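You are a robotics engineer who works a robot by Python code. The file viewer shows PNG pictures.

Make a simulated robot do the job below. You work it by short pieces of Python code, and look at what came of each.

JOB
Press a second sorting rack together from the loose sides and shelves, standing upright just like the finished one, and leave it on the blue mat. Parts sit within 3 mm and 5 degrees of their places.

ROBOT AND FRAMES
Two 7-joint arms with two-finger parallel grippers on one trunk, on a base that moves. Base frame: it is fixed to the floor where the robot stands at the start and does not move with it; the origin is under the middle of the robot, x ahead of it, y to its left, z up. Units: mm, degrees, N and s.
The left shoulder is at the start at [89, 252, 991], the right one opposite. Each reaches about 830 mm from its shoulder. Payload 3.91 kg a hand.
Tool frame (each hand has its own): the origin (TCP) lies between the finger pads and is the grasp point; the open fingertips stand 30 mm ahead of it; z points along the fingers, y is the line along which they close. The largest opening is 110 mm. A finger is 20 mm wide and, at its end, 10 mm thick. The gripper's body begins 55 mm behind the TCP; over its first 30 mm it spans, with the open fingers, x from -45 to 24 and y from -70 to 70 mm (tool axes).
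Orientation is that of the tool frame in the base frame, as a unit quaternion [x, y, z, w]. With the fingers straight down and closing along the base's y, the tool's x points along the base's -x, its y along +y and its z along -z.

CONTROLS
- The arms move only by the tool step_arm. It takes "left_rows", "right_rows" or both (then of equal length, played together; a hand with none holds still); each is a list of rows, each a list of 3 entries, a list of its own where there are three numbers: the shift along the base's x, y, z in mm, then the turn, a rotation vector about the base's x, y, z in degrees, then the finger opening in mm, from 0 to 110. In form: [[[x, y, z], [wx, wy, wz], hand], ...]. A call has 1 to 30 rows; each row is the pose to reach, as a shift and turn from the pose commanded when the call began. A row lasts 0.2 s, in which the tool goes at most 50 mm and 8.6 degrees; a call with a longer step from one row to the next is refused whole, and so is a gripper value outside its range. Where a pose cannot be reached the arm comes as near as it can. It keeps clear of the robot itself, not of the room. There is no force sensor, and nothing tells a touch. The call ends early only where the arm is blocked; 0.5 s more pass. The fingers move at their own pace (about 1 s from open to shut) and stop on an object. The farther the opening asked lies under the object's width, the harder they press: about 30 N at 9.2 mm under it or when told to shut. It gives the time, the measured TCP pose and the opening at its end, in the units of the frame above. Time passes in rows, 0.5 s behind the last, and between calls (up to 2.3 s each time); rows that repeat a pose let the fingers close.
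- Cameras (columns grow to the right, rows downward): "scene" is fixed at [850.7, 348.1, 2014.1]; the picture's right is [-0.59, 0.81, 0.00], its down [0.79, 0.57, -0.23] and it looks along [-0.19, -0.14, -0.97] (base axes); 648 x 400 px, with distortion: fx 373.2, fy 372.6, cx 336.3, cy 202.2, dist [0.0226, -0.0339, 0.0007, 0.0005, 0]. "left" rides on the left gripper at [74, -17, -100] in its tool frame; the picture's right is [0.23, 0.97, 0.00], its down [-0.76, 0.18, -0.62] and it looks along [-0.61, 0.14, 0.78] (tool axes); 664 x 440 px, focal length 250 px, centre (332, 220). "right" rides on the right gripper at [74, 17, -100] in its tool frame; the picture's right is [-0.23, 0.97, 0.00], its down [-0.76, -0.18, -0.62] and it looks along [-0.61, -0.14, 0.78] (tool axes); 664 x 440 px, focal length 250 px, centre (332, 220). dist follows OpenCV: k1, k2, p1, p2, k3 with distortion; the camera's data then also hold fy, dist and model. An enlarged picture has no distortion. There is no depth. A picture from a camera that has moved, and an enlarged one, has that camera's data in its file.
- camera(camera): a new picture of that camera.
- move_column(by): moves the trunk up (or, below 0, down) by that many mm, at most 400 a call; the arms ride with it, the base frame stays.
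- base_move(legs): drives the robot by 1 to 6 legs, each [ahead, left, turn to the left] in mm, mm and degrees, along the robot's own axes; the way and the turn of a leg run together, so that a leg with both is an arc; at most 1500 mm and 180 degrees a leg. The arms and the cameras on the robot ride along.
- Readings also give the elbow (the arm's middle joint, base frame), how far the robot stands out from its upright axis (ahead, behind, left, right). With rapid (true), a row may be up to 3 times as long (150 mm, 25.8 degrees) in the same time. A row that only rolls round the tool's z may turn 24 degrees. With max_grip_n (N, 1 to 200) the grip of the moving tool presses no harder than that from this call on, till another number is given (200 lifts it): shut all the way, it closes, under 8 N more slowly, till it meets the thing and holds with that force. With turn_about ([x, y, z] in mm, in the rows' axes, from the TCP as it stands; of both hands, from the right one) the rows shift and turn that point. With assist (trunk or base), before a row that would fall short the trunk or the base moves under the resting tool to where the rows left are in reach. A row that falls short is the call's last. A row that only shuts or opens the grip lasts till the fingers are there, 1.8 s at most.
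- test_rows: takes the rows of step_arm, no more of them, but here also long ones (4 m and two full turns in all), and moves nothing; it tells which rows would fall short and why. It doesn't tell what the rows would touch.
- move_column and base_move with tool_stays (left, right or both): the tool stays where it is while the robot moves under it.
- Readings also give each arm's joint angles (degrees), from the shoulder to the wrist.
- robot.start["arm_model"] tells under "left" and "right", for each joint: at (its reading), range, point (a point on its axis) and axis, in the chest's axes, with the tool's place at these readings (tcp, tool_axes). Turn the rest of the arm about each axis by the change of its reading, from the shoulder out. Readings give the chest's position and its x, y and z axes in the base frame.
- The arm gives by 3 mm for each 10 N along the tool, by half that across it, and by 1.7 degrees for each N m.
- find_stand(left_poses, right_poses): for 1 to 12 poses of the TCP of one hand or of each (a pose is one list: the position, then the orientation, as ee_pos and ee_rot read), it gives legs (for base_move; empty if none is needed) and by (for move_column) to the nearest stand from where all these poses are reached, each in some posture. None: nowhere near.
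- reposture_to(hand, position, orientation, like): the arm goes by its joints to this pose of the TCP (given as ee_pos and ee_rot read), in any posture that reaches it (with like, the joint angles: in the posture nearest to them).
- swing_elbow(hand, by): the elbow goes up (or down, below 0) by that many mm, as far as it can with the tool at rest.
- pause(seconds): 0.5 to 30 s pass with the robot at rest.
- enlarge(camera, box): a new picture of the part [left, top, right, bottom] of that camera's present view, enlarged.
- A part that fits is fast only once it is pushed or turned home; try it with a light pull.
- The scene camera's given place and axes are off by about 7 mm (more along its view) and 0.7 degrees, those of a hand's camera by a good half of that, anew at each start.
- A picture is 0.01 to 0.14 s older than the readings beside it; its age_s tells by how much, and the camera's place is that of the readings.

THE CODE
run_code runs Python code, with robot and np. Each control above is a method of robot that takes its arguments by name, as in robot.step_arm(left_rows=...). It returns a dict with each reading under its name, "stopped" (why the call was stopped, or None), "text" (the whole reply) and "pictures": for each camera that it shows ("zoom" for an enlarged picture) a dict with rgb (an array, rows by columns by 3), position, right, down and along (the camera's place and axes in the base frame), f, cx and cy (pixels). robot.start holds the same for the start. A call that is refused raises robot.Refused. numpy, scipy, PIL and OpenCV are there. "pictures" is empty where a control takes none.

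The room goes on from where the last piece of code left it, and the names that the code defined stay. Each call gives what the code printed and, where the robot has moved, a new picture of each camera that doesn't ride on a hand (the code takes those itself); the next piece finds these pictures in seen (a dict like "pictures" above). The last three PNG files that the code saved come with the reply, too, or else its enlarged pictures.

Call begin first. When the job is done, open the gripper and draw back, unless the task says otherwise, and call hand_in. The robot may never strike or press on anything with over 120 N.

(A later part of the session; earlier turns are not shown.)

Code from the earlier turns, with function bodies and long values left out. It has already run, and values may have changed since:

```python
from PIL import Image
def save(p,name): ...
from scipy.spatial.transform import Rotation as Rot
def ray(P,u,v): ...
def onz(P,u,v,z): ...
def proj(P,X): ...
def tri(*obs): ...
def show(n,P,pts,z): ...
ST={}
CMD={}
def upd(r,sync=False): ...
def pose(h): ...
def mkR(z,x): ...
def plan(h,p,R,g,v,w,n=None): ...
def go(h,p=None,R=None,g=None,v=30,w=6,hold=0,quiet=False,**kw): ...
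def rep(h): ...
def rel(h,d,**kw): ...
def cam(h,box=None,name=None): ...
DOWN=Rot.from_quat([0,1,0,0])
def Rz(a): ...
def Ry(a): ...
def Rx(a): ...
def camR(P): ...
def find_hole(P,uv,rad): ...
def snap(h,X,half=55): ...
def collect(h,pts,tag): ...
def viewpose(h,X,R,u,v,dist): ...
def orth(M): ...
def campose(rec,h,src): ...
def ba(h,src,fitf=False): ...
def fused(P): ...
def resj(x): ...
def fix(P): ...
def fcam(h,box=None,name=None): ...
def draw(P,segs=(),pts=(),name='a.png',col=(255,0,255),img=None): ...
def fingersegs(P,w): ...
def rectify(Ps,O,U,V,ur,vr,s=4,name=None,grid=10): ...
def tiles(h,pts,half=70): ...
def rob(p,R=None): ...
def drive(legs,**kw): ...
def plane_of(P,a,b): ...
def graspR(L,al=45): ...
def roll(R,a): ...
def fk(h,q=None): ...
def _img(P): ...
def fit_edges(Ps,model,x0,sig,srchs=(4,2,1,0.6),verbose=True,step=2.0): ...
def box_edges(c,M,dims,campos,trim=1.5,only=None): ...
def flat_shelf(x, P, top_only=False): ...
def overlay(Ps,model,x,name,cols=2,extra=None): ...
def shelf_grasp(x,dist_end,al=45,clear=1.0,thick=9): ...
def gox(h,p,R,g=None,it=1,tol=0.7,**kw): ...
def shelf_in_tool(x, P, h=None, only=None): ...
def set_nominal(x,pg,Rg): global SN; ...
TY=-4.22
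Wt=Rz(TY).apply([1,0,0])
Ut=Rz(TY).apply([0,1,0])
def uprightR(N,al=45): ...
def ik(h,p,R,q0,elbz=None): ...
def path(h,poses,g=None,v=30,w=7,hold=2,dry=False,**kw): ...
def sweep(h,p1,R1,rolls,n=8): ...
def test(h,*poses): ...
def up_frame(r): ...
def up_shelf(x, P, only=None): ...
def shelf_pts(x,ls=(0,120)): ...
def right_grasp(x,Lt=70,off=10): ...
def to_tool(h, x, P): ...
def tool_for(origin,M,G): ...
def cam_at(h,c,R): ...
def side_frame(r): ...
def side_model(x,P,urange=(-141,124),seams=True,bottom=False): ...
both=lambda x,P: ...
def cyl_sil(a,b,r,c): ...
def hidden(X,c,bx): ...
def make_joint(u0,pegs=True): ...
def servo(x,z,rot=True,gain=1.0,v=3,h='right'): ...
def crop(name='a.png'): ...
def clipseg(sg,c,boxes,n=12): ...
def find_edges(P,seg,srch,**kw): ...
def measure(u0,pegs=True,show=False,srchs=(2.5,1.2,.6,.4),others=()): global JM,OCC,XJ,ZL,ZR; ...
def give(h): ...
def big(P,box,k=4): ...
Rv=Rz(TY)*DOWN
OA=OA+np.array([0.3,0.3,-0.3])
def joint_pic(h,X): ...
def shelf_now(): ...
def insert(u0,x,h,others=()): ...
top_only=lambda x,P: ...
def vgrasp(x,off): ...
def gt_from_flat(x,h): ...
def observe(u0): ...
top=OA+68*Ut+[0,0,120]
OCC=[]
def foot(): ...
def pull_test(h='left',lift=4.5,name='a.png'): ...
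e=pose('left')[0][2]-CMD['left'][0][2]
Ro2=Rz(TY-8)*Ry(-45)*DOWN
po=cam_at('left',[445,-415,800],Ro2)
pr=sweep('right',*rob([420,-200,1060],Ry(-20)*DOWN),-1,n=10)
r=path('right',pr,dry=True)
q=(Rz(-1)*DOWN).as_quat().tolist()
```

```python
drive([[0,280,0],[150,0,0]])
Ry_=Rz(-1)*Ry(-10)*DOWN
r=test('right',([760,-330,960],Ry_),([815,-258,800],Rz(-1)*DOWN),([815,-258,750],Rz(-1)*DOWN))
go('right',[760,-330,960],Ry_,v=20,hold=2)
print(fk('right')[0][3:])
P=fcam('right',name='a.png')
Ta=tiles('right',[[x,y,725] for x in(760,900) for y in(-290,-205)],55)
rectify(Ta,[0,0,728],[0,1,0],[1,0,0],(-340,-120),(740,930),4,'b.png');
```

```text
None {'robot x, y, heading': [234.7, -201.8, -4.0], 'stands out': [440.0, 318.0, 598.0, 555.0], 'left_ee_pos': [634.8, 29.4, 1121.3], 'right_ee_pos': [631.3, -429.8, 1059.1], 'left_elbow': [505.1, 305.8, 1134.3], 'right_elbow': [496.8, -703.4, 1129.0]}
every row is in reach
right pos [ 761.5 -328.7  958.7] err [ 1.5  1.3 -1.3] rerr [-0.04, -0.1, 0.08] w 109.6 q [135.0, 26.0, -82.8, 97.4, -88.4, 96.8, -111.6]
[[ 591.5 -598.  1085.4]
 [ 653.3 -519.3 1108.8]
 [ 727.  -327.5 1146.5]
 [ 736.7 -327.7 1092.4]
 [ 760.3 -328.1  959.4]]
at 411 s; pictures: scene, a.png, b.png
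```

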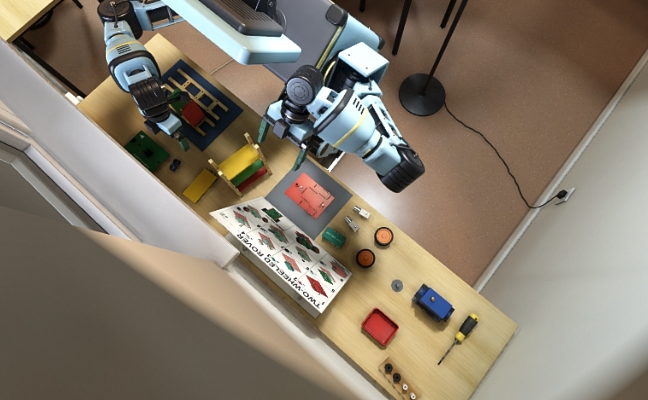

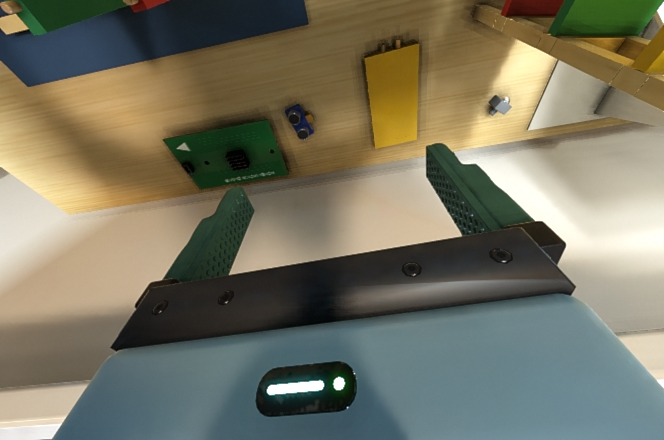

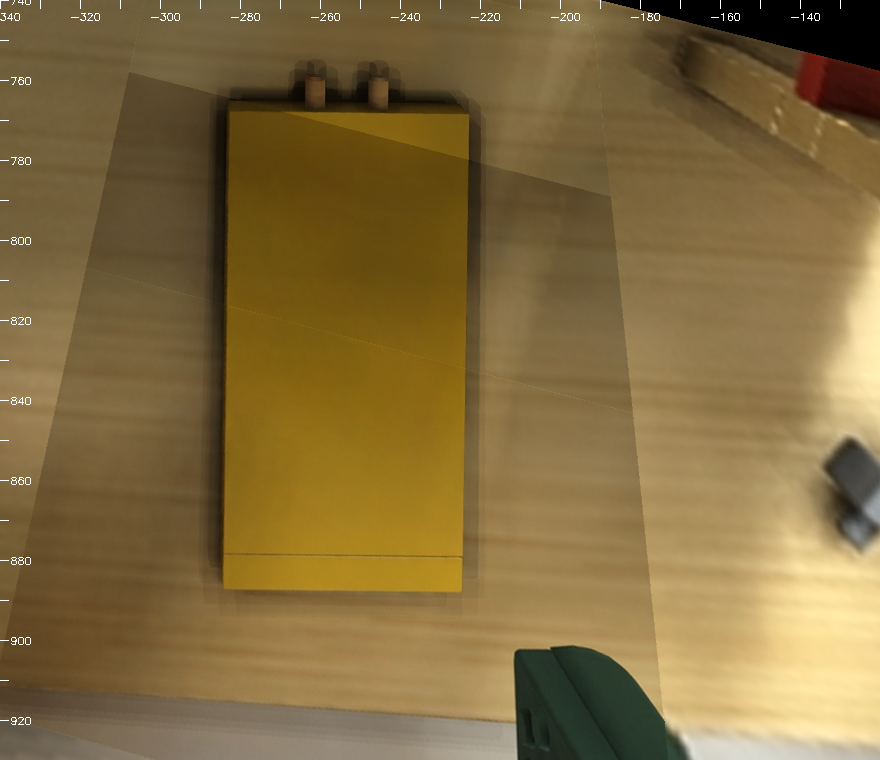

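```python
xy=fit_edges(Ta[1:],top_only,[828,-253.8,728,-0.7,120,60,9],[5,5,1,3,.01,.01,.01],srchs=(1.5,.6))
pg,Rg=vgrasp(xy,0)
go('right',pg+[0,-20,150],Rg,g=76,v=20,quiet=True)
gox('right',pg+[0,0,40],Rg,v=15); print(fk('right')[0][3:])
Ta=tiles('right',[[x,y,725] for x in(765,895) for y in(-290,-218)],80)
xy=fit_edges(Ta[1:],top_only,xy,[5,5,2,3,.01,.01,.01],srchs=(2,1,.6))
draw(Ta[0],[s for s in flat_shelf(xy,Ta[0]) if s is not None],name='a.png');
```

```text
fit [828.38, -253.43, 726.79, -0.81, 120.0, 60.07, 9.0] sd [0.06, 0.03, 0.13, 0.02, 0.01, 0.04, 0.01] n 228 inl 1.0 med 0.032
right at [ 826.5 -253.5  789.4] miss [-1.9 -0.1  0.6] cmd err [0.6 1.7 2.3] rerr [0.23, -0.0, -0.11] w 75.8
[[ 626.1 -489.3  996.1]
 [ 707.  -426.2  989. ]
 [ 826.7 -255.4  978.3]
 [ 826.7 -255.2  923.3]
 [ 826.7 -254.8  788.2]]
fit [827.24, -252.15, 728.64, -0.73, 120.0, 60.06, 9.0] sd [0.05, 0.01, 0.06, 0.02, 0.01, 0.01, 0.01] n 218 inl 0.93 med 0.026
at 416 s; pictures: scene, a.png
```

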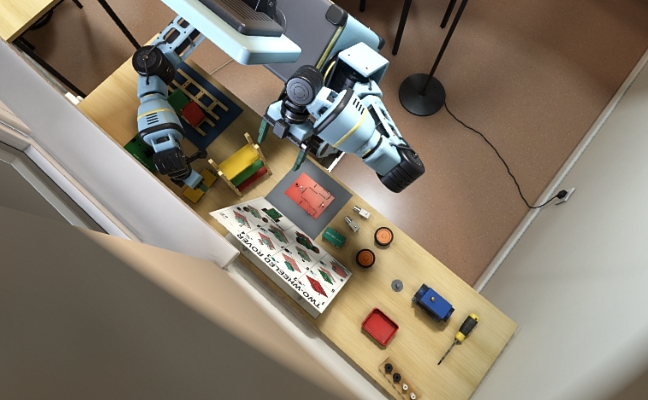

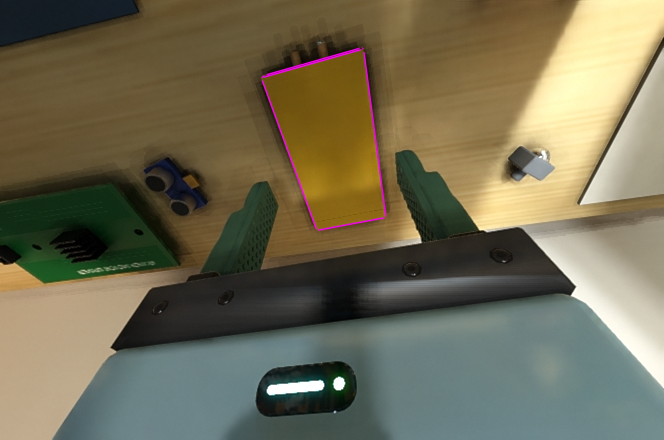

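```python
r=robot.swing_elbow(hand='right',by=55); upd(r); print(r['stopped'],fk('right')[0][3:]); rep('right')
pg,Rg=vgrasp(xy,0); pg[2]+=0.5
gox('right',pg+[0,0,15],Rg,v=8,it=0); print(fk('right')[0][3:])
if ST['right_elbow'][2]>1000:
    gox('right',pg,Rg,v=6); print(ST['right_elbow'])
    go('right',g=40,hold=7)
    rel('right',[0,0,40],v=10,hold=1)
    P=fcam('right',name='a.png')
```

```text
None [[ 628.6 -478.4 1050.5]
 [ 709.2 -417.3 1032.4]
 [ 828.1 -254.   979.2]
 [ 828.2 -253.8  924.3]
 [ 828.3 -253.4  789.2]]
right pos [ 826.5 -253.   789.6] err [0.6 2.2 2.5] rerr [0.23, -0.0, -0.11] w 75.8 q [130.3, 4.5, -109.7, 65.3, -76.1, 75.1, -125.2]
right at [ 828.1 -252.3  765.6] miss [ 0.9 -0.2 -0.5] cmd err [1.3 1.4 1.2] rerr [0.23, -0.0, 0.27] w 75.8
[[ 629.5 -473.8 1035.2]
 [ 710.2 -413.9 1013.6]
 [ 829.2 -252.6  954.9]
 [ 829.1 -252.5  899.9]
 [ 828.8 -252.1  764.9]]
right at [ 827.4 -252.6  751.3] miss [ 0.2 -0.5  0.2] cmd err [-0.   1.4  1.6] rerr [0.23, -0.0, 0.27] w 75.8
[630.2, -470.0, 1029.6]
right pos [ 828.6 -251.4  751.4] err [1.2 2.6 1.7] rerr [0.23, 0.11, 0.27] w 58.8 q [126.3, 3.3, -110.7, 62.7, -78.3, 72.6, -126.4]
right pos [ 827.5 -253.5  791.7] err [0.1 0.5 2. ] rerr [0.23, -0.0, 0.27] w 58.8 q [130.3, 4.2, -110.1, 64.8, -75.6, 75.0, -126.1]
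at 423 s; pictures: scene, a.png
```

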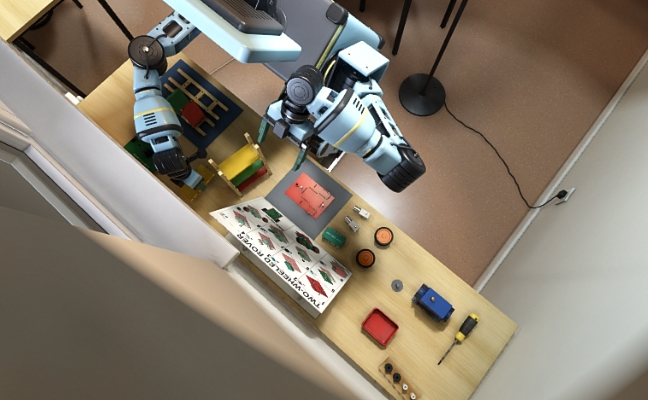

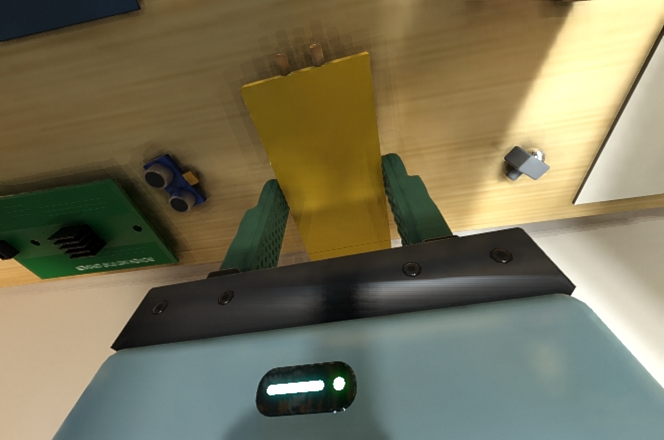

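```python
path('right',[([820,-290,860],Rg),([790,-350,990],Rg),rob([420,-200,1050],Ry(-15)*DOWN)],v=20)
drive([[-160,0,0],[0,-275,0]])
x_,y_,hd=ST['robot x, y, heading']
xst=np.array([680,-742,728.5,-2,120,60,9.]); ps,Rs=vgrasp(xst,0)
pg,Rg=shelf_grasp(np.r_[xst[:3],178,xst[4:]],50)
test('right',(ps+[0,0,150],Rs),(ps,Rs))
go('right',ps+[0,0,120],Rs,v=22,hold=2)
P=fcam('right'); L=Rz(-2).apply([1,0,0]); draw(P,[s for s in flat_shelf(xst,P) if s is not None],name='a.png');
```

```text
right pos [ 641.5 -428.9 1051.6] err [1.5 1.7 1.6] rerr [-0.05, 0.17, 0.06] w 58.8 q [156.8, 49.1, -86.7, 121.5, -71.3, 98.1, -106.1]
None {'robot x, y, heading': [47.7, -462.8, -3.8], 'stands out': [456.0, 317.0, 597.0, 550.0], 'left_ee_pos': [453.5, -233.1, 1121.6], 'right_ee_pos': [464.1, -692.9, 1051.8], 'left_elbow': [327.0, 46.7, 1133.5], 'right_elbow': [300.4, -963.0, 1156.0]}
every row is in reach
right pos [ 676.6 -740.6  871.5] err [-3.4  1.4  1. ] rerr [-0.11, 0.0, 0.17] w 58.8 q [131.0, 30.5, -96.3, 68.1, -83.7, 89.7, -144.9]
at 435 s; pictures: scene, a.png
```

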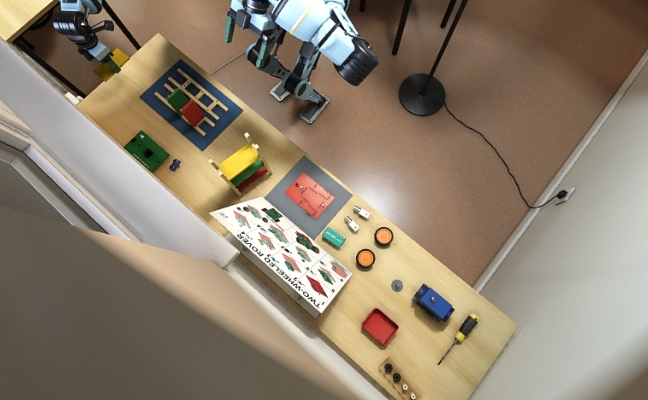

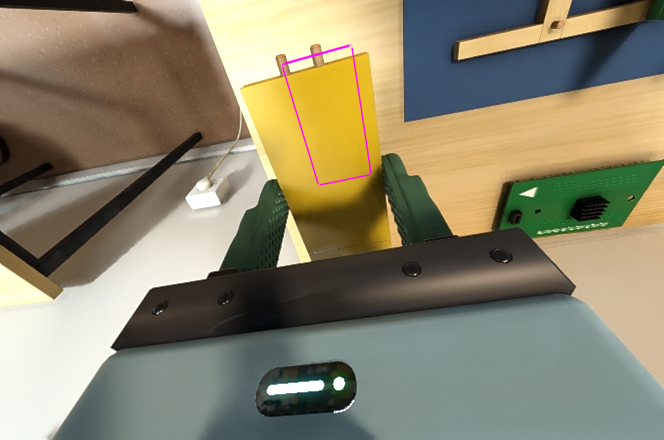

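```python
gox('right',ps+[0,0,12],Rs,v=15,it=0)
gox('right',ps+[0,0,1.5],Rs,v=4,it=0)
rel('right',[0,0,-2],v=1.5,hold=2)
go('right',g=80,hold=5,quiet=True)
rel('right',[0,0,110],v=18,quiet=True)
pr=sweep('right',pg+[-10,0,110],Rg,1,n=8); r=path('right',pr+[(pg+[0,0,20],Rg),(pg,Rg)],dry=True)
if 'every row' in r['text']:
    path('right',pr,w=8,g=74)
    gox('right',pg+[0,0,22],Rg,v=15)
    xy=np.r_[xst[:3],178,xst[4:]]
    Ta=tiles('right',[np.r_[xy[:2],725]+[a,b,0] for a in(-40,65) for b in(-35,35)],80)
    xy=fit_edges(Ta[1:],top_only,xy,[5,5,3,3,.01,.01,.01],srchs=(4,2,1,.6))
    draw(Ta[0],[s for s in flat_shelf(xy,Ta[0]) if s is not None],name='a.png');
```

```text
right at [ 680.  -741.5  760.7] miss [ 0.   0.5 -1.8] cmd err [-2.4  1.5 -1.1] rerr [-0.11, 0.0, 0.17] w 58.8
right at [ 680.3 -743.1  750.8] miss [ 0.3 -1.1 -1.2] cmd err [-1.4 -0.1 -2. ] rerr [-0.11, 0.0, 0.17] w 58.8
right pos [ 680.3 -742.1  752.2] err [-1.4  0.9  1.4] rerr [0.0, 0.0, 0.17] w 58.8 q [120.5, 29.0, -99.9, 64.7, -88.0, 78.1, -146.4]
roll 180.0
every row is in reach
right pos [ 645.  -740.4  858.6] err [-0.9  0.8 -0.2] rerr [-0.02, 0.08, 0.25] w 74.2 q [117.7, 52.6, -88.3, 114.4, -136.1, 68.0, 68.5]
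right at [ 654.5 -739.7  771.9] miss [-1.4  1.5  1.1] cmd err [-2.4  1.7 -0.3] rerr [-0.12, 0.19, 0.21] w 74.2
fit [678.57, -741.72, 727.97, 178.08, 120.0, 60.0, 9.0] sd [0.06, 0.02, 0.09, 0.03, 0.01, 0.01, 0.01] n 149 inl 0.99 med 0.021
at 451 s; pictures: scene, a.png
```

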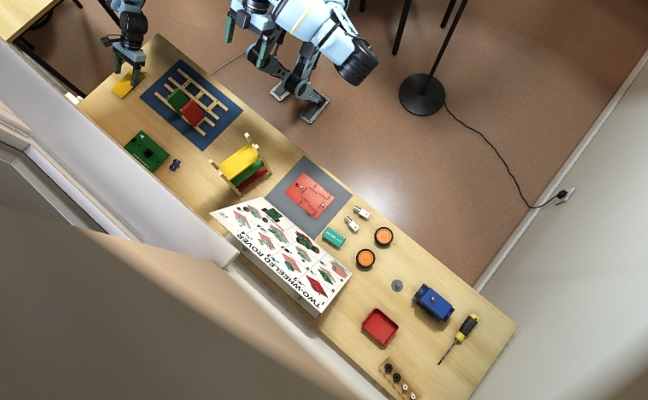

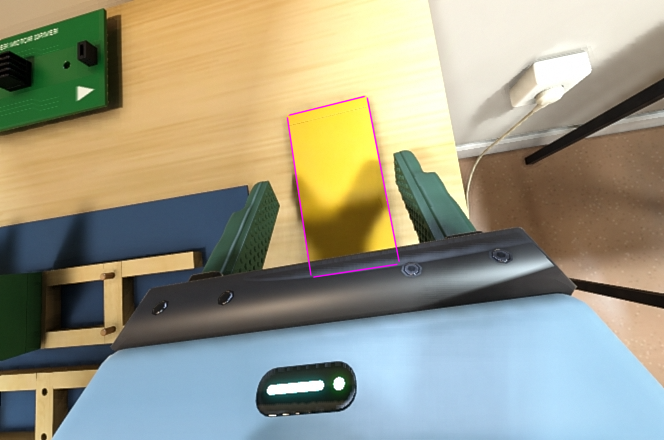

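```python
pg,Rg=shelf_grasp(xy,50,clear=2.0)
gox('right',pg,Rg,v=6,it=0)
go('right',g=40,hold=7)
GT=gt_from_flat(xy,'right'); HOLD='right'; print(GT[0])
rel('right',[0,0,30],v=8,quiet=True); rel('right',[-40,0,130],v=20,quiet=True)
ph,Rh=tool_for(OA-71*Ut+[0,0,22],up_frame([0,0,0]),GT); print(ph)
pr=sweep('right',[600,-680,940],Rh,1,n=8); r=path('right',pr+[(ph+[0,-25,30],Rh),(ph,Rh),(ph-[0,0,35],Rh)],dry=True)
if 'every row' in r['text']:
    path('right',pr,w=6); go('right',ph+[0,-25,30],Rh,v=20,quiet=True); gox('right',ph,Rh,v=12,it=0)
    observe(-71); rep('right')
    XJ=None
    x=measure(-71,show=True,others=(68,0),srchs=(4,2,1,.5))
```

```text
right at [ 656.1 -741.   749.4] miss [ 1.7 -0.1  0.1] cmd err [ 0.   1.1 -0. ] rerr [-0.12, 0.19, 0.13] w 74.2
right pos [ 656.1 -740.9  749.5] err [0.  1.2 0.1] rerr [-0.12, 0.19, 0.13] w 58.8 q [106.9, 49.1, -92.9, 106.6, -149.7, 58.8, 74.3]
[40.2  0.2 76.6]
[ 629.5 -580.1  836.1]
roll 111.5
every row is in reach
right pos [ 597.5 -679.2  938.6] err [-2.5  0.8 -1.4] rerr [-0.15, -0.19, 0.0] w 58.8 q [117.3, 50.1, -70.8, 93.0, -60.7, 73.2, 130.6]
right at [ 629.3 -580.3  837. ] miss [-0.2 -0.2  0.9] cmd err [-1.1  0.2 -0. ] rerr [-0.25, -0.14, 0.11] w 58.8
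left pos [ 523.  -512.9  810. ] err [-0.3 -0.5 -1.4] rerr [0.13, 0.1, 0.24] w 110.0 q [125.2, 12.5, -103.0, 118.1, -132.8, 85.7, -76.6]
right pos [ 629.1 -579.1  837.1] err [-1.3  1.4  0.1] rerr [-0.25, -0.14, 0.11] w 58.8 q [109.2, 36.0, -76.9, 86.7, -70.4, 60.4, 131.1]
shelf rel rung W,U,Z [0.65, 0.07, 20.4] rot [-0.19, -0.15, 0.25] | camR [-0.4, -0.6, 0.1, 0.1, -0.0, -0.1] camL [-0.8, -2.1, -1.1, -0.1, -0.1, -0.1] | off [1.0, -0.6, -2.5, 0.0, 0.0, 0.1]
at 470 s; pictures: scene, a.png, b.png
```

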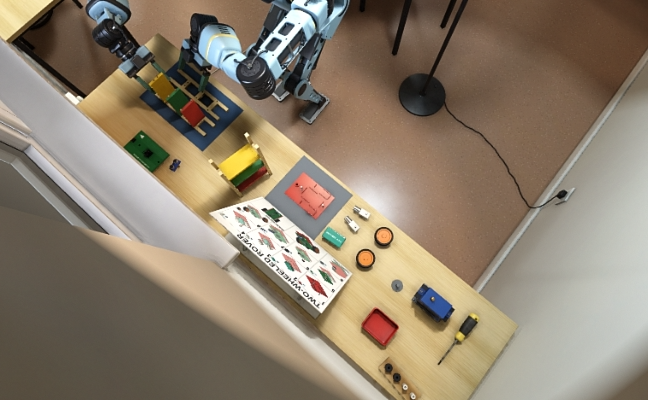

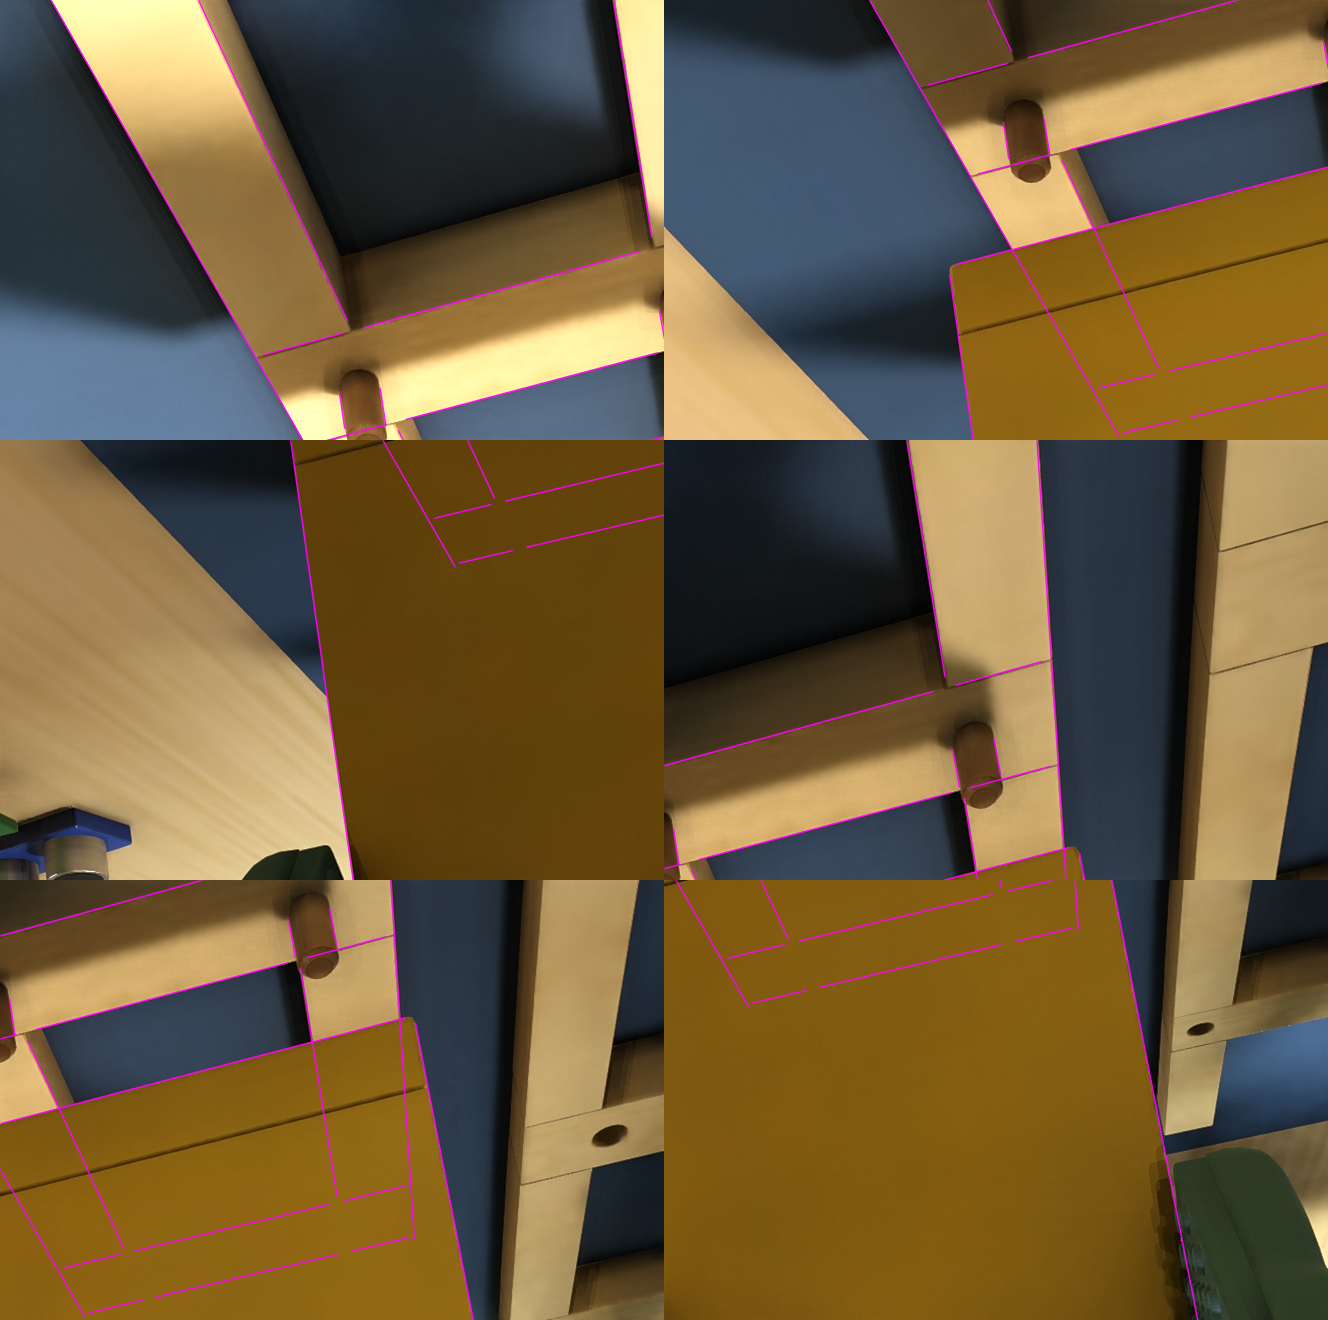

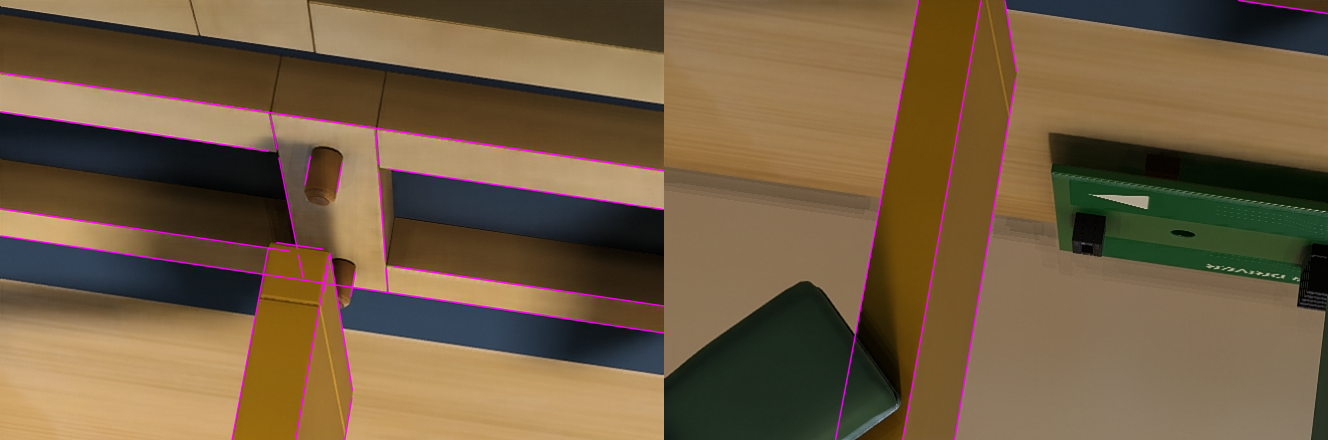

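```python
oth=(68,0); U0=-71
x,ok=insert(-71,x,'right',others=oth)
if ok:
    zs=CMD['right'][0][2]
    for d in(0,2.5,5,9):
        if d: rel('right',[0,0,zs-d-CMD['right'][0][2]],v=2,hold=5); x=measure(-71,pegs=False,others=oth,srchs=(2,1,.5))
        rel('right',[0,0,zs+3-CMD['right'][0][2]],v=2,hold=3,quiet=True)
        x=measure(-71,pegs=False,others=oth,srchs=(3,1.5,.6)); print('== after press',d,'gap',x[2].round(2))
        crop('a.png')
        if x[2]<1.2: break
```

```text
right pos [ 627.8 -579.2  825.3] err [-2.   1.6 -1.7] rerr [-0.02, -0.12, -0.27] w 58.8 q [108.0, 36.2, -77.0, 86.7, -70.6, 59.3, 130.7]
shelf rel rung W,U,Z [-0.07, -0.27, 9.3] rot [0.2, 0.1, -0.15] | camR [-0.9, 0.2, -0.9, -0.0, -0.1, -0.1] camL [-1.6, -1.8, -0.7, -0.1, 0.0, -0.2] | off [1.5, -1.4, -2.0, 0.0, 0.1, 0.4]
right pos [ 628.  -581.2  825.6] err [-1.9 -0.6  0.2] rerr [0.02, 0.0, -0.14] w 58.8 q [107.9, 36.1, -77.1, 86.6, -70.6, 59.3, 130.6]
shelf rel rung W,U,Z [-0.17, -0.19, 8.64] rot [0.24, 0.24, -0.26] | camR [-1.0, -1.0, 0.5, -0.1, -0.1, -0.0] camL [-1.2, -1.9, -0.9, -0.1, -0.0, -0.1] | off [1.3, 0.7, -2.9, 0.0, 0.1, 0.1]
   over 0.9
right pos [ 627.6 -580.2  823.6] err [-2.3  0.3 -0.2] rerr [0.02, 0.0, -0.14] w 58.8 q [107.7, 36.1, -77.1, 86.5, -70.7, 59.2, 130.4]
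shelf rel rung W,U,Z [-0.14, -0.19, 7.04] rot [0.25, 0.24, -0.23] | camR [-1.5, -0.6, -0.1, -0.1, -0.1, 0.0] camL [-1.3, -1.9, -0.8, -0.1, -0.0, -0.1] | off [1.8, -0.3, -2.5, 0.0, 0.1, 0.2]
   over 0.9
right pos [ 629.  -579.4  821.6] err [-1.   1.1 -0.6] rerr [-0.01, -0.03, -0.06] w 58.8 q [107.6, 35.9, -77.2, 86.3, -70.7, 59.1, 130.3]
shelf rel rung W,U,Z [0.05, 0.25, 4.82] rot [0.25, 0.32, -0.25] | camR [-0.4, -0.1, 0.2, -0.0, -0.2, 0.1] camL [-1.5, -1.7, -0.6, -0.1, -0.0, -0.0] | off [0.7, -0.7, -2.7, 0.1, 0.2, 0.1]
   over 0.3
right pos [ 629.3 -580.1  819.9] err [-0.7  0.4 -0.7] rerr [-0.08, 0.05, -0.03] w 58.8 q [107.4, 35.9, -77.2, 86.2, -70.8, 59.0, 130.1]
shelf rel rung W,U,Z [0.19, 0.07, 3.29] rot [0.21, 0.22, -0.29] | camR [-0.1, -0.6, -0.0, 0.0, -0.0, 0.1] camL [-1.3, -1.8, -0.7, -0.1, -0.0, -0.0] | off [0.6, -0.1, -2.5, 0.1, 0.0, -0.0]
   over 0.4
right pos [ 628.8 -579.   818.6] err [-1.2  1.5 -0.4] rerr [-0.12, 0.02, 0.05] w 58.8 q [107.3, 35.9, -77.3, 86.3, -70.9, 58.8, 130.2]
shelf rel rung W,U,Z [-0.24, 0.28, 1.74] rot [0.14, 0.21, -0.21] | camR [-0.4, 0.2, 0.3, 0.0, -0.0, 0.1] camL [-1.1, -1.6, -0.9, -0.1, -0.1, -0.1] | off [0.7, -0.9, -2.8, 0.1, 0.1, -0.0]
   over 0.4
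right pos [ 628.3 -579.5  817. ] err [-1.7  1.  -0.4] rerr [-0.09, -0.1, -0.09] w 58.8 q [107.2, 35.9, -77.3, 86.3, -70.9, 58.7, 130.0]
shelf rel rung W,U,Z [-0.26, 0.26, 0.42] rot [0.12, 0.11, -0.22] | camR [-0.6, -0.1, -0.2, 0.1, 0.0, 0.0] camL [-1.2, -1.6, -0.8, -0.1, -0.0, -0.1] | off [0.9, -0.5, -2.5, 0.0, 0.1, 0.1]
   over 0.7
shelf rel rung W,U,Z [0.08, -0.03, 3.62] rot [0.23, 0.2, -0.23] | camR [0.1, -0.3, -0.6, 0.0, -0.0, 0.0] camL [-1.2, -1.6, -0.8, -0.1, -0.0, -0.1] | off [0.0, -0.5, -1.7, 0.1, 0.2, 0.1]
== after press 0 gap 3.62
right pos [ 628.8 -579.2  816.9] err [-1.2  1.3  2. ] rerr [-0.01, -0.03, -0.06] w 58.8 q [107.1, 35.8, -77.2, 85.9, -70.8, 58.9, 129.7]
shelf rel rung W,U,Z [0.25, -0.11, 0.29] rot [0.2, 0.21, -0.15] | camR [-0.6, 0.4, 0.1, 0.1, 0.0, 0.1] camL [-1.0, -1.6, -0.9, -0.1, -0.0, -0.1] | off [1.1, -1.3, -2.6, 0.0, 0.1, 0.2]
shelf rel rung W,U,Z [0.14, -0.17, 2.93] rot [0.21, 0.21, -0.24] | camR [-0.2, -0.2, 0.6, 0.1, -0.1, 0.1] camL [-1.1, -1.6, -0.8, -0.1, -0.0, -0.1] | off [0.6, -0.4, -3.3, -0.2, 0.1, -0.0]
== after press 2.5 gap 2.93
right pos [ 628.4 -579.7  816. ] err [-1.6  0.8  3.6] rerr [0.31, -0.37, -0.11] w 58.8 q [106.8, 36.0, -77.0, 86.1, -70.7, 58.6, 129.4]
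shelf rel rung W,U,Z [0.14, -0.12, 0.44] rot [0.55, 0.01, -0.18] | camR [-0.6, 0.2, -0.5, 0.1, -0.1, 0.0] camL [-1.0, -1.6, -0.9, -0.1, -0.0, -0.1] | off [0.8, -1.2, -1.7, 0.0, 0.2, 0.2]
shelf rel rung W,U,Z [0.1, -0.09, 3.72] rot [0.16, 0.21, -0.23] | camR [0.9, 0.3, -0.9, 0.1, -0.1, -0.1] camL [-1.0, -2.0, -1.1, -0.1, 0.0, -0.1] | off [-0.9, -1.5, -1.1, -0.1, 0.3, 0.2]
== after press 5 gap 3.72
right pos [ 628.6 -580.4  815.9] err [-1.4  0.1  7.5] rerr [0.74, -0.31, -0.08] w 58.8 q [106.5, 36.0, -76.7, 85.9, -70.5, 58.5, 129.0]
shelf rel rung W,U,Z [0.22, -0.11, 0.4] rot [0.25, -0.04, -0.17] | camR [-0.5, -0.3, -0.1, 0.2, 0.0, 0.0] camL [-0.8, -0.5, -0.2, -0.1, 0.0, -0.0] | off [0.8, -1.2, -1.8, -0.7, 0.1, 0.1]
shelf rel rung W,U,Z [0.1, -0.13, 2.56] rot [-0.47, 0.21, -0.22] | camR [-0.7, -1.9, -0.2, 0.0, -0.0, 0.0] camL [-0.4, -2.4, 0.0, -0.1, 0.0, -0.0] | off [1.1, 0.8, -2.0, -0.5, 0.1, 0.2]
== after press 9 gap 2.56
at 489 s; pictures: scene, a.png
```

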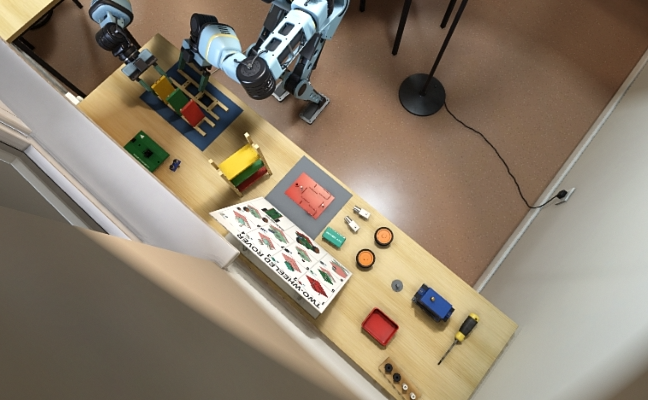

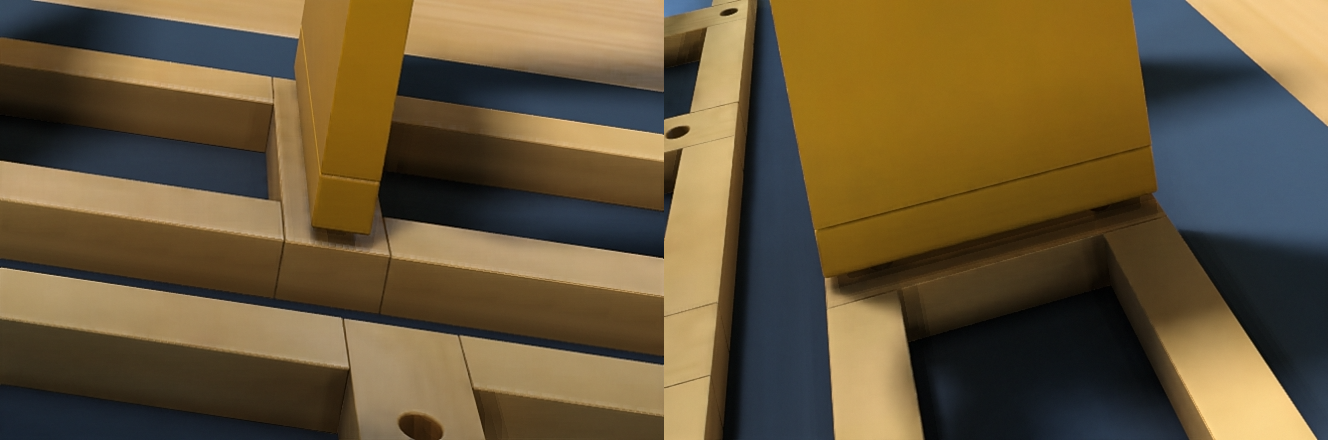

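```python
for d in(12.5,15.5):
    rel('right',[0,0,zs-d-CMD['right'][0][2]],v=2,hold=5); x=measure(-71,pegs=False,others=oth,srchs=(2,1,.5))
    rel('right',[0,0,zs+3-CMD['right'][0][2]],v=2,hold=3)
    x=measure(-71,pegs=False,others=oth,srchs=(3,1.5,.6)); print('== after press',d,'gap',x[2].round(2))
    crop('a.png')
    if x[2]<1.0: break
```

```text
right pos [ 627.8 -581.   815.8] err [-2.2 -0.5 10.9] rerr [1.11, -0.33, -0.08] w 58.8 q [106.1, 36.0, -76.4, 85.7, -70.3, 58.5, 128.5]
shelf rel rung W,U,Z [0.23, -0.15, 0.39] rot [0.03, -0.02, -0.19] | camR [-1.3, -0.9, -0.2, 0.1, 0.0, 0.0] camL [-1.4, -1.6, 0.3, -0.1, 0.0, 0.0] | off [1.6, -1.1, -1.9, -1.3, 0.1, 0.1]
right pos [ 628.4 -580.1  820.5] err [-1.6  0.4  0.1] rerr [-0.09, -0.1, -0.09] w 58.8 q [107.2, 35.9, -76.8, 86.2, -71.0, 59.3, 130.2]
shelf rel rung W,U,Z [0.22, -0.01, 3.59] rot [-1.14, 0.26, -0.16] | camR [-0.8, -2.4, 0.4, 0.0, -0.1, 0.0] camL [-1.3, -3.8, 0.2, -0.1, 0.0, -0.2] | off [1.2, -0.1, -2.8, -1.3, 0.2, 0.2]
== after press 12.5 gap 3.59
right pos [ 629.8 -580.5  815.7] err [-0.2 -0.  13.8] rerr [1.49, -0.58, 0.08] w 58.9 q [105.8, 36.0, -76.1, 85.6, -70.2, 58.3, 128.1]
shelf rel rung W,U,Z [0.22, 0.12, 0.43] rot [-1.11, 0.03, -0.3] | camR [0.7, -2.2, -0.2, 0.0, -0.0, 0.0] camL [-0.9, -3.3, -0.0, 0.0, 0.1, 0.1] | off [-0.6, -2.0, -2.0, -2.8, 0.4, -0.1]
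right pos [ 628.4 -580.5  819.5] err [-1.6 -0.  -0.9] rerr [0.01, -0.15, -0.2] w 58.9 q [107.1, 36.0, -76.7, 86.6, -71.2, 59.2, 130.4]
shelf rel rung W,U,Z [-0.28, -0.12, 4.2] rot [-2.55, 0.33, 0.03] | camR [-0.8, -4.1, -0.4, 0.1, -0.0, -0.3] camL [-1.8, -4.1, 0.0, -0.1, -0.0, -0.3] | off [0.6, 0.0, -1.3, -2.8, 0.3, 0.5]
== after press 15.5 gap 4.2
at 499 s; pictures: scene, a.png
```

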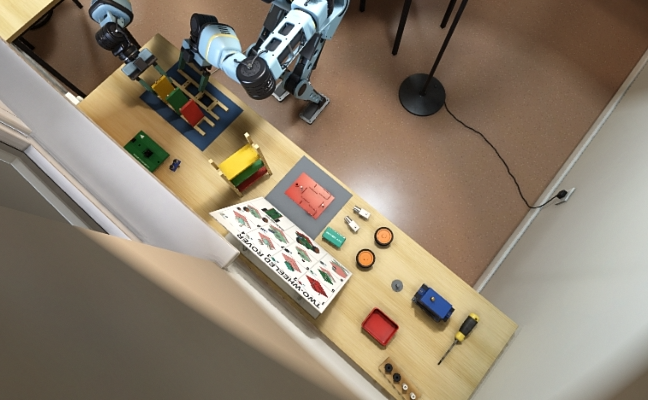

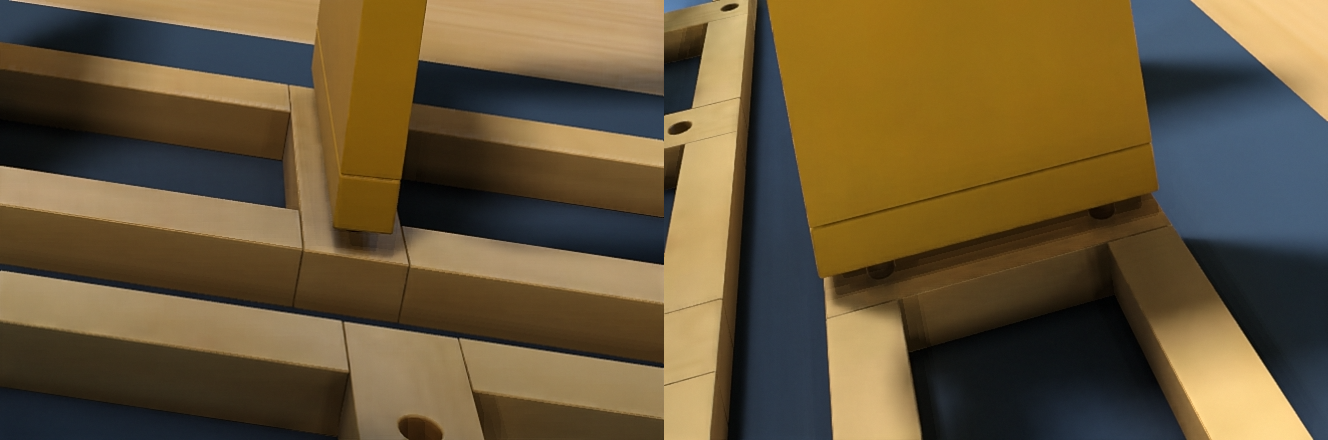

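```python
servo(x,2.0,h='right',v=2); x=measure(-71,pegs=False,others=oth,srchs=(3,1.5,.6))
servo(x,-0.8,h='right',v=1,gain=0); x=measure(-71,pegs=False,others=oth,srchs=(3,1.5,.6))
go('right',g=80,hold=5,quiet=True)
rel('right',-Ut*70+[0,0,30],v=12,hold=1,quiet=True)
path('left',[([490,-500,900],Rz(TY)*Ry(-25)*DOWN),(OA+[-40,0,200],Rv),(OA+[0,0,190],Rv)],g=110,v=20)
def comb_model(x,P):
    # x: side pose (6), then per shelf (red,green,yellow): dW,dU,tiltW
    sg=side_model(x[:6],P); M=side_frame(x[3:6])
    for k,u in enumerate((68,0,-71)):
        d=x[6+3*k:9+3*k]; Ms=M@Rx(d[2]).as_matrix(); o=x[:3]+M@[d[0],u+d[1],0]
        sg+=box_edges(o+60*Ms[:,2],Ms,[60,8.88,120],P['position'],trim=1)
    return sg
XC=np.r_[OA-2*Ut,np.zeros(12)]
def comb_fit(h,x0,sig=None,srchs=(3,1.5,.6,.4),name='a.png',half=75):
    global OCC,TC
    M=side_frame(x0[3:6])
    TC=tiles(h,[x0[:3]+M@[w,u,z] for w in(-30,30) for u,z in((-140,0),(123,0),(-76,120),(73,120))],half)
    OCC=[(x0[:3]+M@[0,u,0],M,np.array([-32,-6.5,-1.5]),np.array([32,6.5,122])) for u in(68,0,-71)]
    x=fit_edges(TC[1:],comb_model,x0,sig or [3,3,3,.3,.3,2]+[.3,.3,2]*3,srchs=srchs,verbose=False); OCC=[]
    print('side',x[:3].round(2).tolist(),x[3:6].round(2).tolist(),'| red,green,yellow dW,dU,tilt',x[6:].reshape(3,3).round(2).tolist())
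    if name: draw(TC[0],[s[:2] for s in comb_model(x,TC[0]) if s is not None],name=name)
    return x
XC=comb_fit('left',XC)
```

```text
right pos [ 627.7 -583.1  816.7] err [-1.9  0.9 -0.3] rerr [-0.16, -0.1, 0.1] w 58.8 q [105.3, 36.8, -75.5, 86.4, -69.8, 58.0, 127.7]
shelf rel rung W,U,Z [0.25, 0.25, 1.17] rot [-0.21, -0.11, -0.22] | camR [-1.3, -3.8, 0.4, 0.1, -0.0, 0.2] camL [-0.9, -4.2, 0.0, -0.1, -0.0, 0.0] | off [1.4, -0.4, -2.7, -2.8, 0.2, -0.1]
right pos [ 628.  -584.7  815.8] err [-1.8 -0.4  0.9] rerr [-0.12, 0.07, 0.27] w 58.8 q [105.0, 36.5, -75.2, 85.7, -69.1, 58.5, 126.7]
shelf rel rung W,U,Z [-0.09, 0.21, -2.56] rot [0.06, 0.1, 0.17] | camR [-1.2, -4.5, 0.5, 0.1, 0.1, 0.1] camL [-0.7, -4.3, -0.1, -0.1, -0.0, 0.1] | off [1.2, 0.8, -5.6, -2.8, 0.1, -0.0]
left pos [ 637.9 -483.3  921.6] err [ 1.3  0.1 -0.1] rerr [-0.11, 0.12, 0.09] w 110.0 q [130.0, 8.2, -83.3, 68.5, -87.3, 99.0, -119.3]
side [635.39, -488.52, 730.94] [-0.23, -0.06, 0.03] | red,green,yellow dW,dU,tilt [[0.4, 0.57, 0.21], [0.2, 0.06, 0.18], [0.01, 0.46, 0.24]]
at 509 s; pictures: scene, a.png
```

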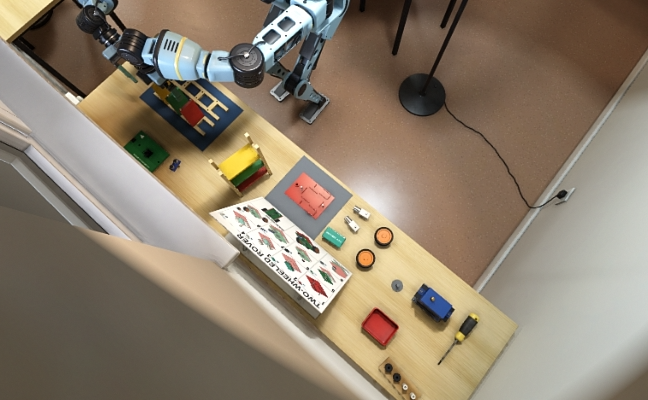

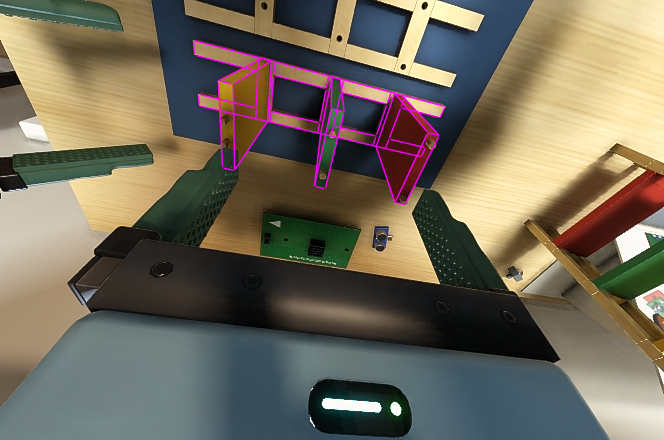

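```python
OA=np.array([635.4,-488.5,731.2])
rel('right',-Ut*60+[0,0,60],v=20,quiet=True)
Rp=Rz(90)*Rv
def press_top(h,p,R,g,over,hold=6):
    """p: point on the surface under the fingertips"""
    gox(h,p+[0,0,52],R,g=g,v=20,it=0); gox(h,p+[0,0,33],R,v=6,it=0)
    rel(h,[0,0,-9],v=2,hold=2,quiet=True)
    e=pose(h)[0][2]-CMD[h][0][2]; z1=pose(h)[0][2]
    ok=rel(h,[0,0,-(over-e)],v=2,hold=hold,quiet=True)
    print('  tip z',round(z1-30,1),'->',round(pose(h)[0][2]-30,1),'give',(pose(h)[0]-CMD[h][0]).round(1),'rerr',(pose(h)[1]*CMD[h][1].inv()).as_rotvec(degrees=True).round(1))
    rel(h,[0,0,over+4],v=4,quiet=True); rel(h,[0,0,22],v=11,quiet=True)
    return ok
go('left',OA+[0,0,185],Rp,g=27,w=7,quiet=True); rep('left')
press_top('left',OA-71*Ut+[0,0,120],Rp,27,17)
press_top('left',OA+68*Ut+[0,0,120],Rp,12,17)
go('left',OA+[0,0,190],Rv,g=110,w=7,hold=3)
XC=comb_fit('left',XC)
```

```text
left pos [ 637.6 -487.4  918.1] err [2.2 1.1 1.9] rerr [0.01, 0.16, 0.33] w 26.9 q [129.9, 7.7, -84.1, 68.4, -87.1, 98.3, -28.8]
left at [ 629.7 -559.1  901.5] miss [-0.5  0.2 -1.7] cmd err [ 1.1  1.  -0.4] rerr [0.01, 0.16, 0.09] w 26.9
left at [ 629.9 -560.4  883.4] miss [-0.3 -1.1 -0.8] cmd err [ 0.5 -0.4 -1.1] rerr [0.01, 0.16, 0.09] w 26.9
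  tip z 851.7 -> 851.6 give [-0.2  1.  16.9] rerr [-0.3 -0.2  0.1]
left at [ 640.9 -420.5  903.6] miss [0.5 0.2 0.4] cmd err [1.3 1.7 0.8] rerr [-0.08, 0.08, 0.17] w 12.2
left at [ 640.3 -421.2  884.2] miss [-0.1 -0.5  0. ] cmd err [0.8 0.7 0.6] rerr [-0.08, 0.08, 0.17] w 12.2
  tip z 852.2 -> 852.1 give [ 0.9  0.1 16.9] rerr [-0.3 -0.2  0.2]
left pos [ 637.3 -487.4  921.7] err [1.9 1.1 0.5] rerr [-0.22, 0.24, -0.02] w 110.2 q [128.9, 7.6, -82.9, 68.2, -88.2, 98.9, -119.2]
side [635.48, -488.64, 731.9] [-0.25, 0.06, -0.04] | red,green,yellow dW,dU,tilt [[0.41, 0.36, 0.23], [0.2, -0.13, 0.2], [0.03, 0.2, 0.26]]
at 535 s; pictures: scene, a.png
```

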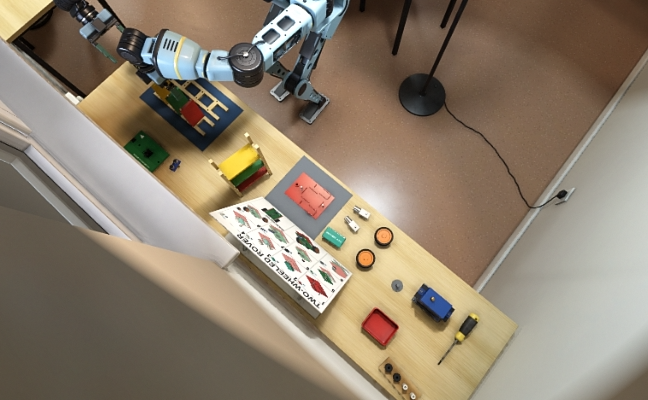

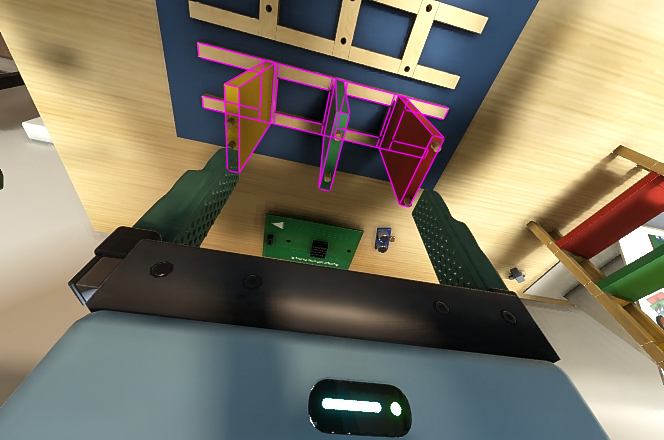

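```python
go('left',g=26,hold=5,quiet=True)
gox('left',OA+[0,0,150],Rv,v=12,it=0); gox('left',OA+[0,0,129],Rv,v=8)
go('left',g=0,hold=6,quiet=True)
XC0=comb_fit('left',XC,name=None)
p0,R0c=CMD['left']
rel('left',[0,0,5],v=1.5,hold=2)
x1=comb_fit('left',XC0+np.r_[0,0,5,np.zeros(12)],name='a.png',srchs=(1.5,.6,.4))
```

```text
left at [ 635.  -489.6  881.1] miss [-0.4 -1.1 -0.1] cmd err [ 0.9 -0.3  0.2] rerr [-0.22, 0.24, -0.02] w 25.5
left at [ 635.  -488.7  860.4] miss [-0.4 -0.2  0.2] cmd err [1.5 0.  0.4] rerr [-0.22, 0.12, -0.02] w 25.5
side [635.98, -489.04, 731.55] [-0.12, -0.13, -0.01] | red,green,yellow dW,dU,tilt [[0.46, 0.35, 0.13], [0.26, -0.12, 0.03], [0.06, 0.1, 0.04]]
left pos [ 635.1 -488.   864.6] err [ 1.6  0.7 -0.4] rerr [-0.22, 0.12, -0.02] w 7.9 q [124.6, 8.6, -86.6, 70.8, -90.4, 93.4, -118.1]
side [636.11, -488.78, 735.99] [-0.25, -0.13, 0.07] | red,green,yellow dW,dU,tilt [[0.45, 0.32, 0.15], [0.23, -0.12, 0.06], [0.03, 0.08, 0.05]]
at 543 s; pictures: scene, a.png
```

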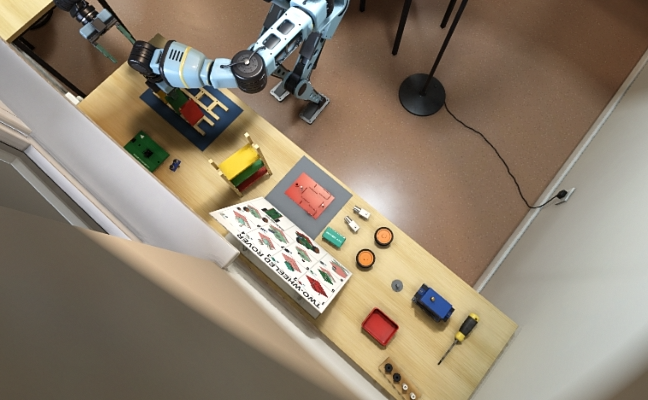

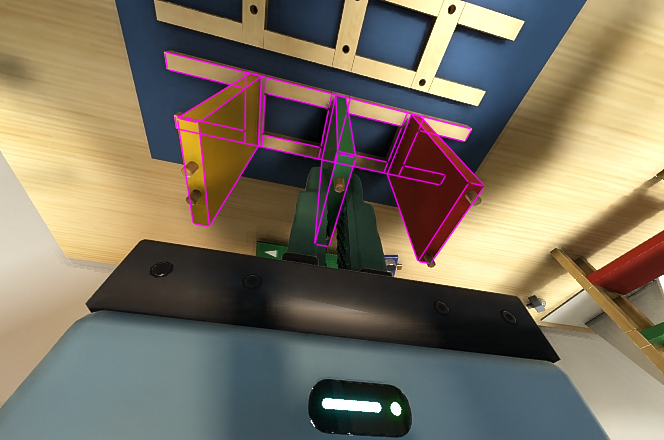

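```python
rel('left',[0,0,16],v=4,hold=1,quiet=True)
def turn_about(h,c,dR,**kw):
    p,R=CMD[h]; n=max(1,int(np.ceil(np.degrees(dR.magnitude())/kw.pop('w',2)))); rv=dR.as_rotvec()
    return path(h,[(c+Rot.from_rotvec(rv*t).apply(p-c),Rot.from_rotvec(rv*t)*R) for t in np.arange(1,n+1)/n],**kw)
c=XC0[:3]+[0,0,21]; pb,Rb=CMD['left']
turn_about('left',c,Rot.from_rotvec(-7*Wt,degrees=True),w=1.5,hold=4)
x0=np.r_[c,-7*Wt,XC0[6:]]
x2=comb_fit('left',x0,sig=[3,3,3,1,1,2]+[.3,.3,4]*3,srchs=(8,4,2,1,.5),name='a.png')
draw(TC[0],[s[:2] for s in comb_model(x0,TC[0]) if s is not None],name='b.png');
```

```text
left pos [ 636.9 -471.   881. ] err [2.2 2.1 1. ] rerr [0.35, 0.07, -0.03] w 7.9 q [124.0, 14.4, -83.1, 75.5, -88.4, 90.9, -118.9]
side [637.25, -484.47, 752.52] [-6.74, 0.42, 0.16] | red,green,yellow dW,dU,tilt [[0.49, -1.36, -0.15], [0.21, -1.92, 0.1], [-0.01, -1.76, -0.44]]
at 547 s; pictures: scene, a.png, b.png
```

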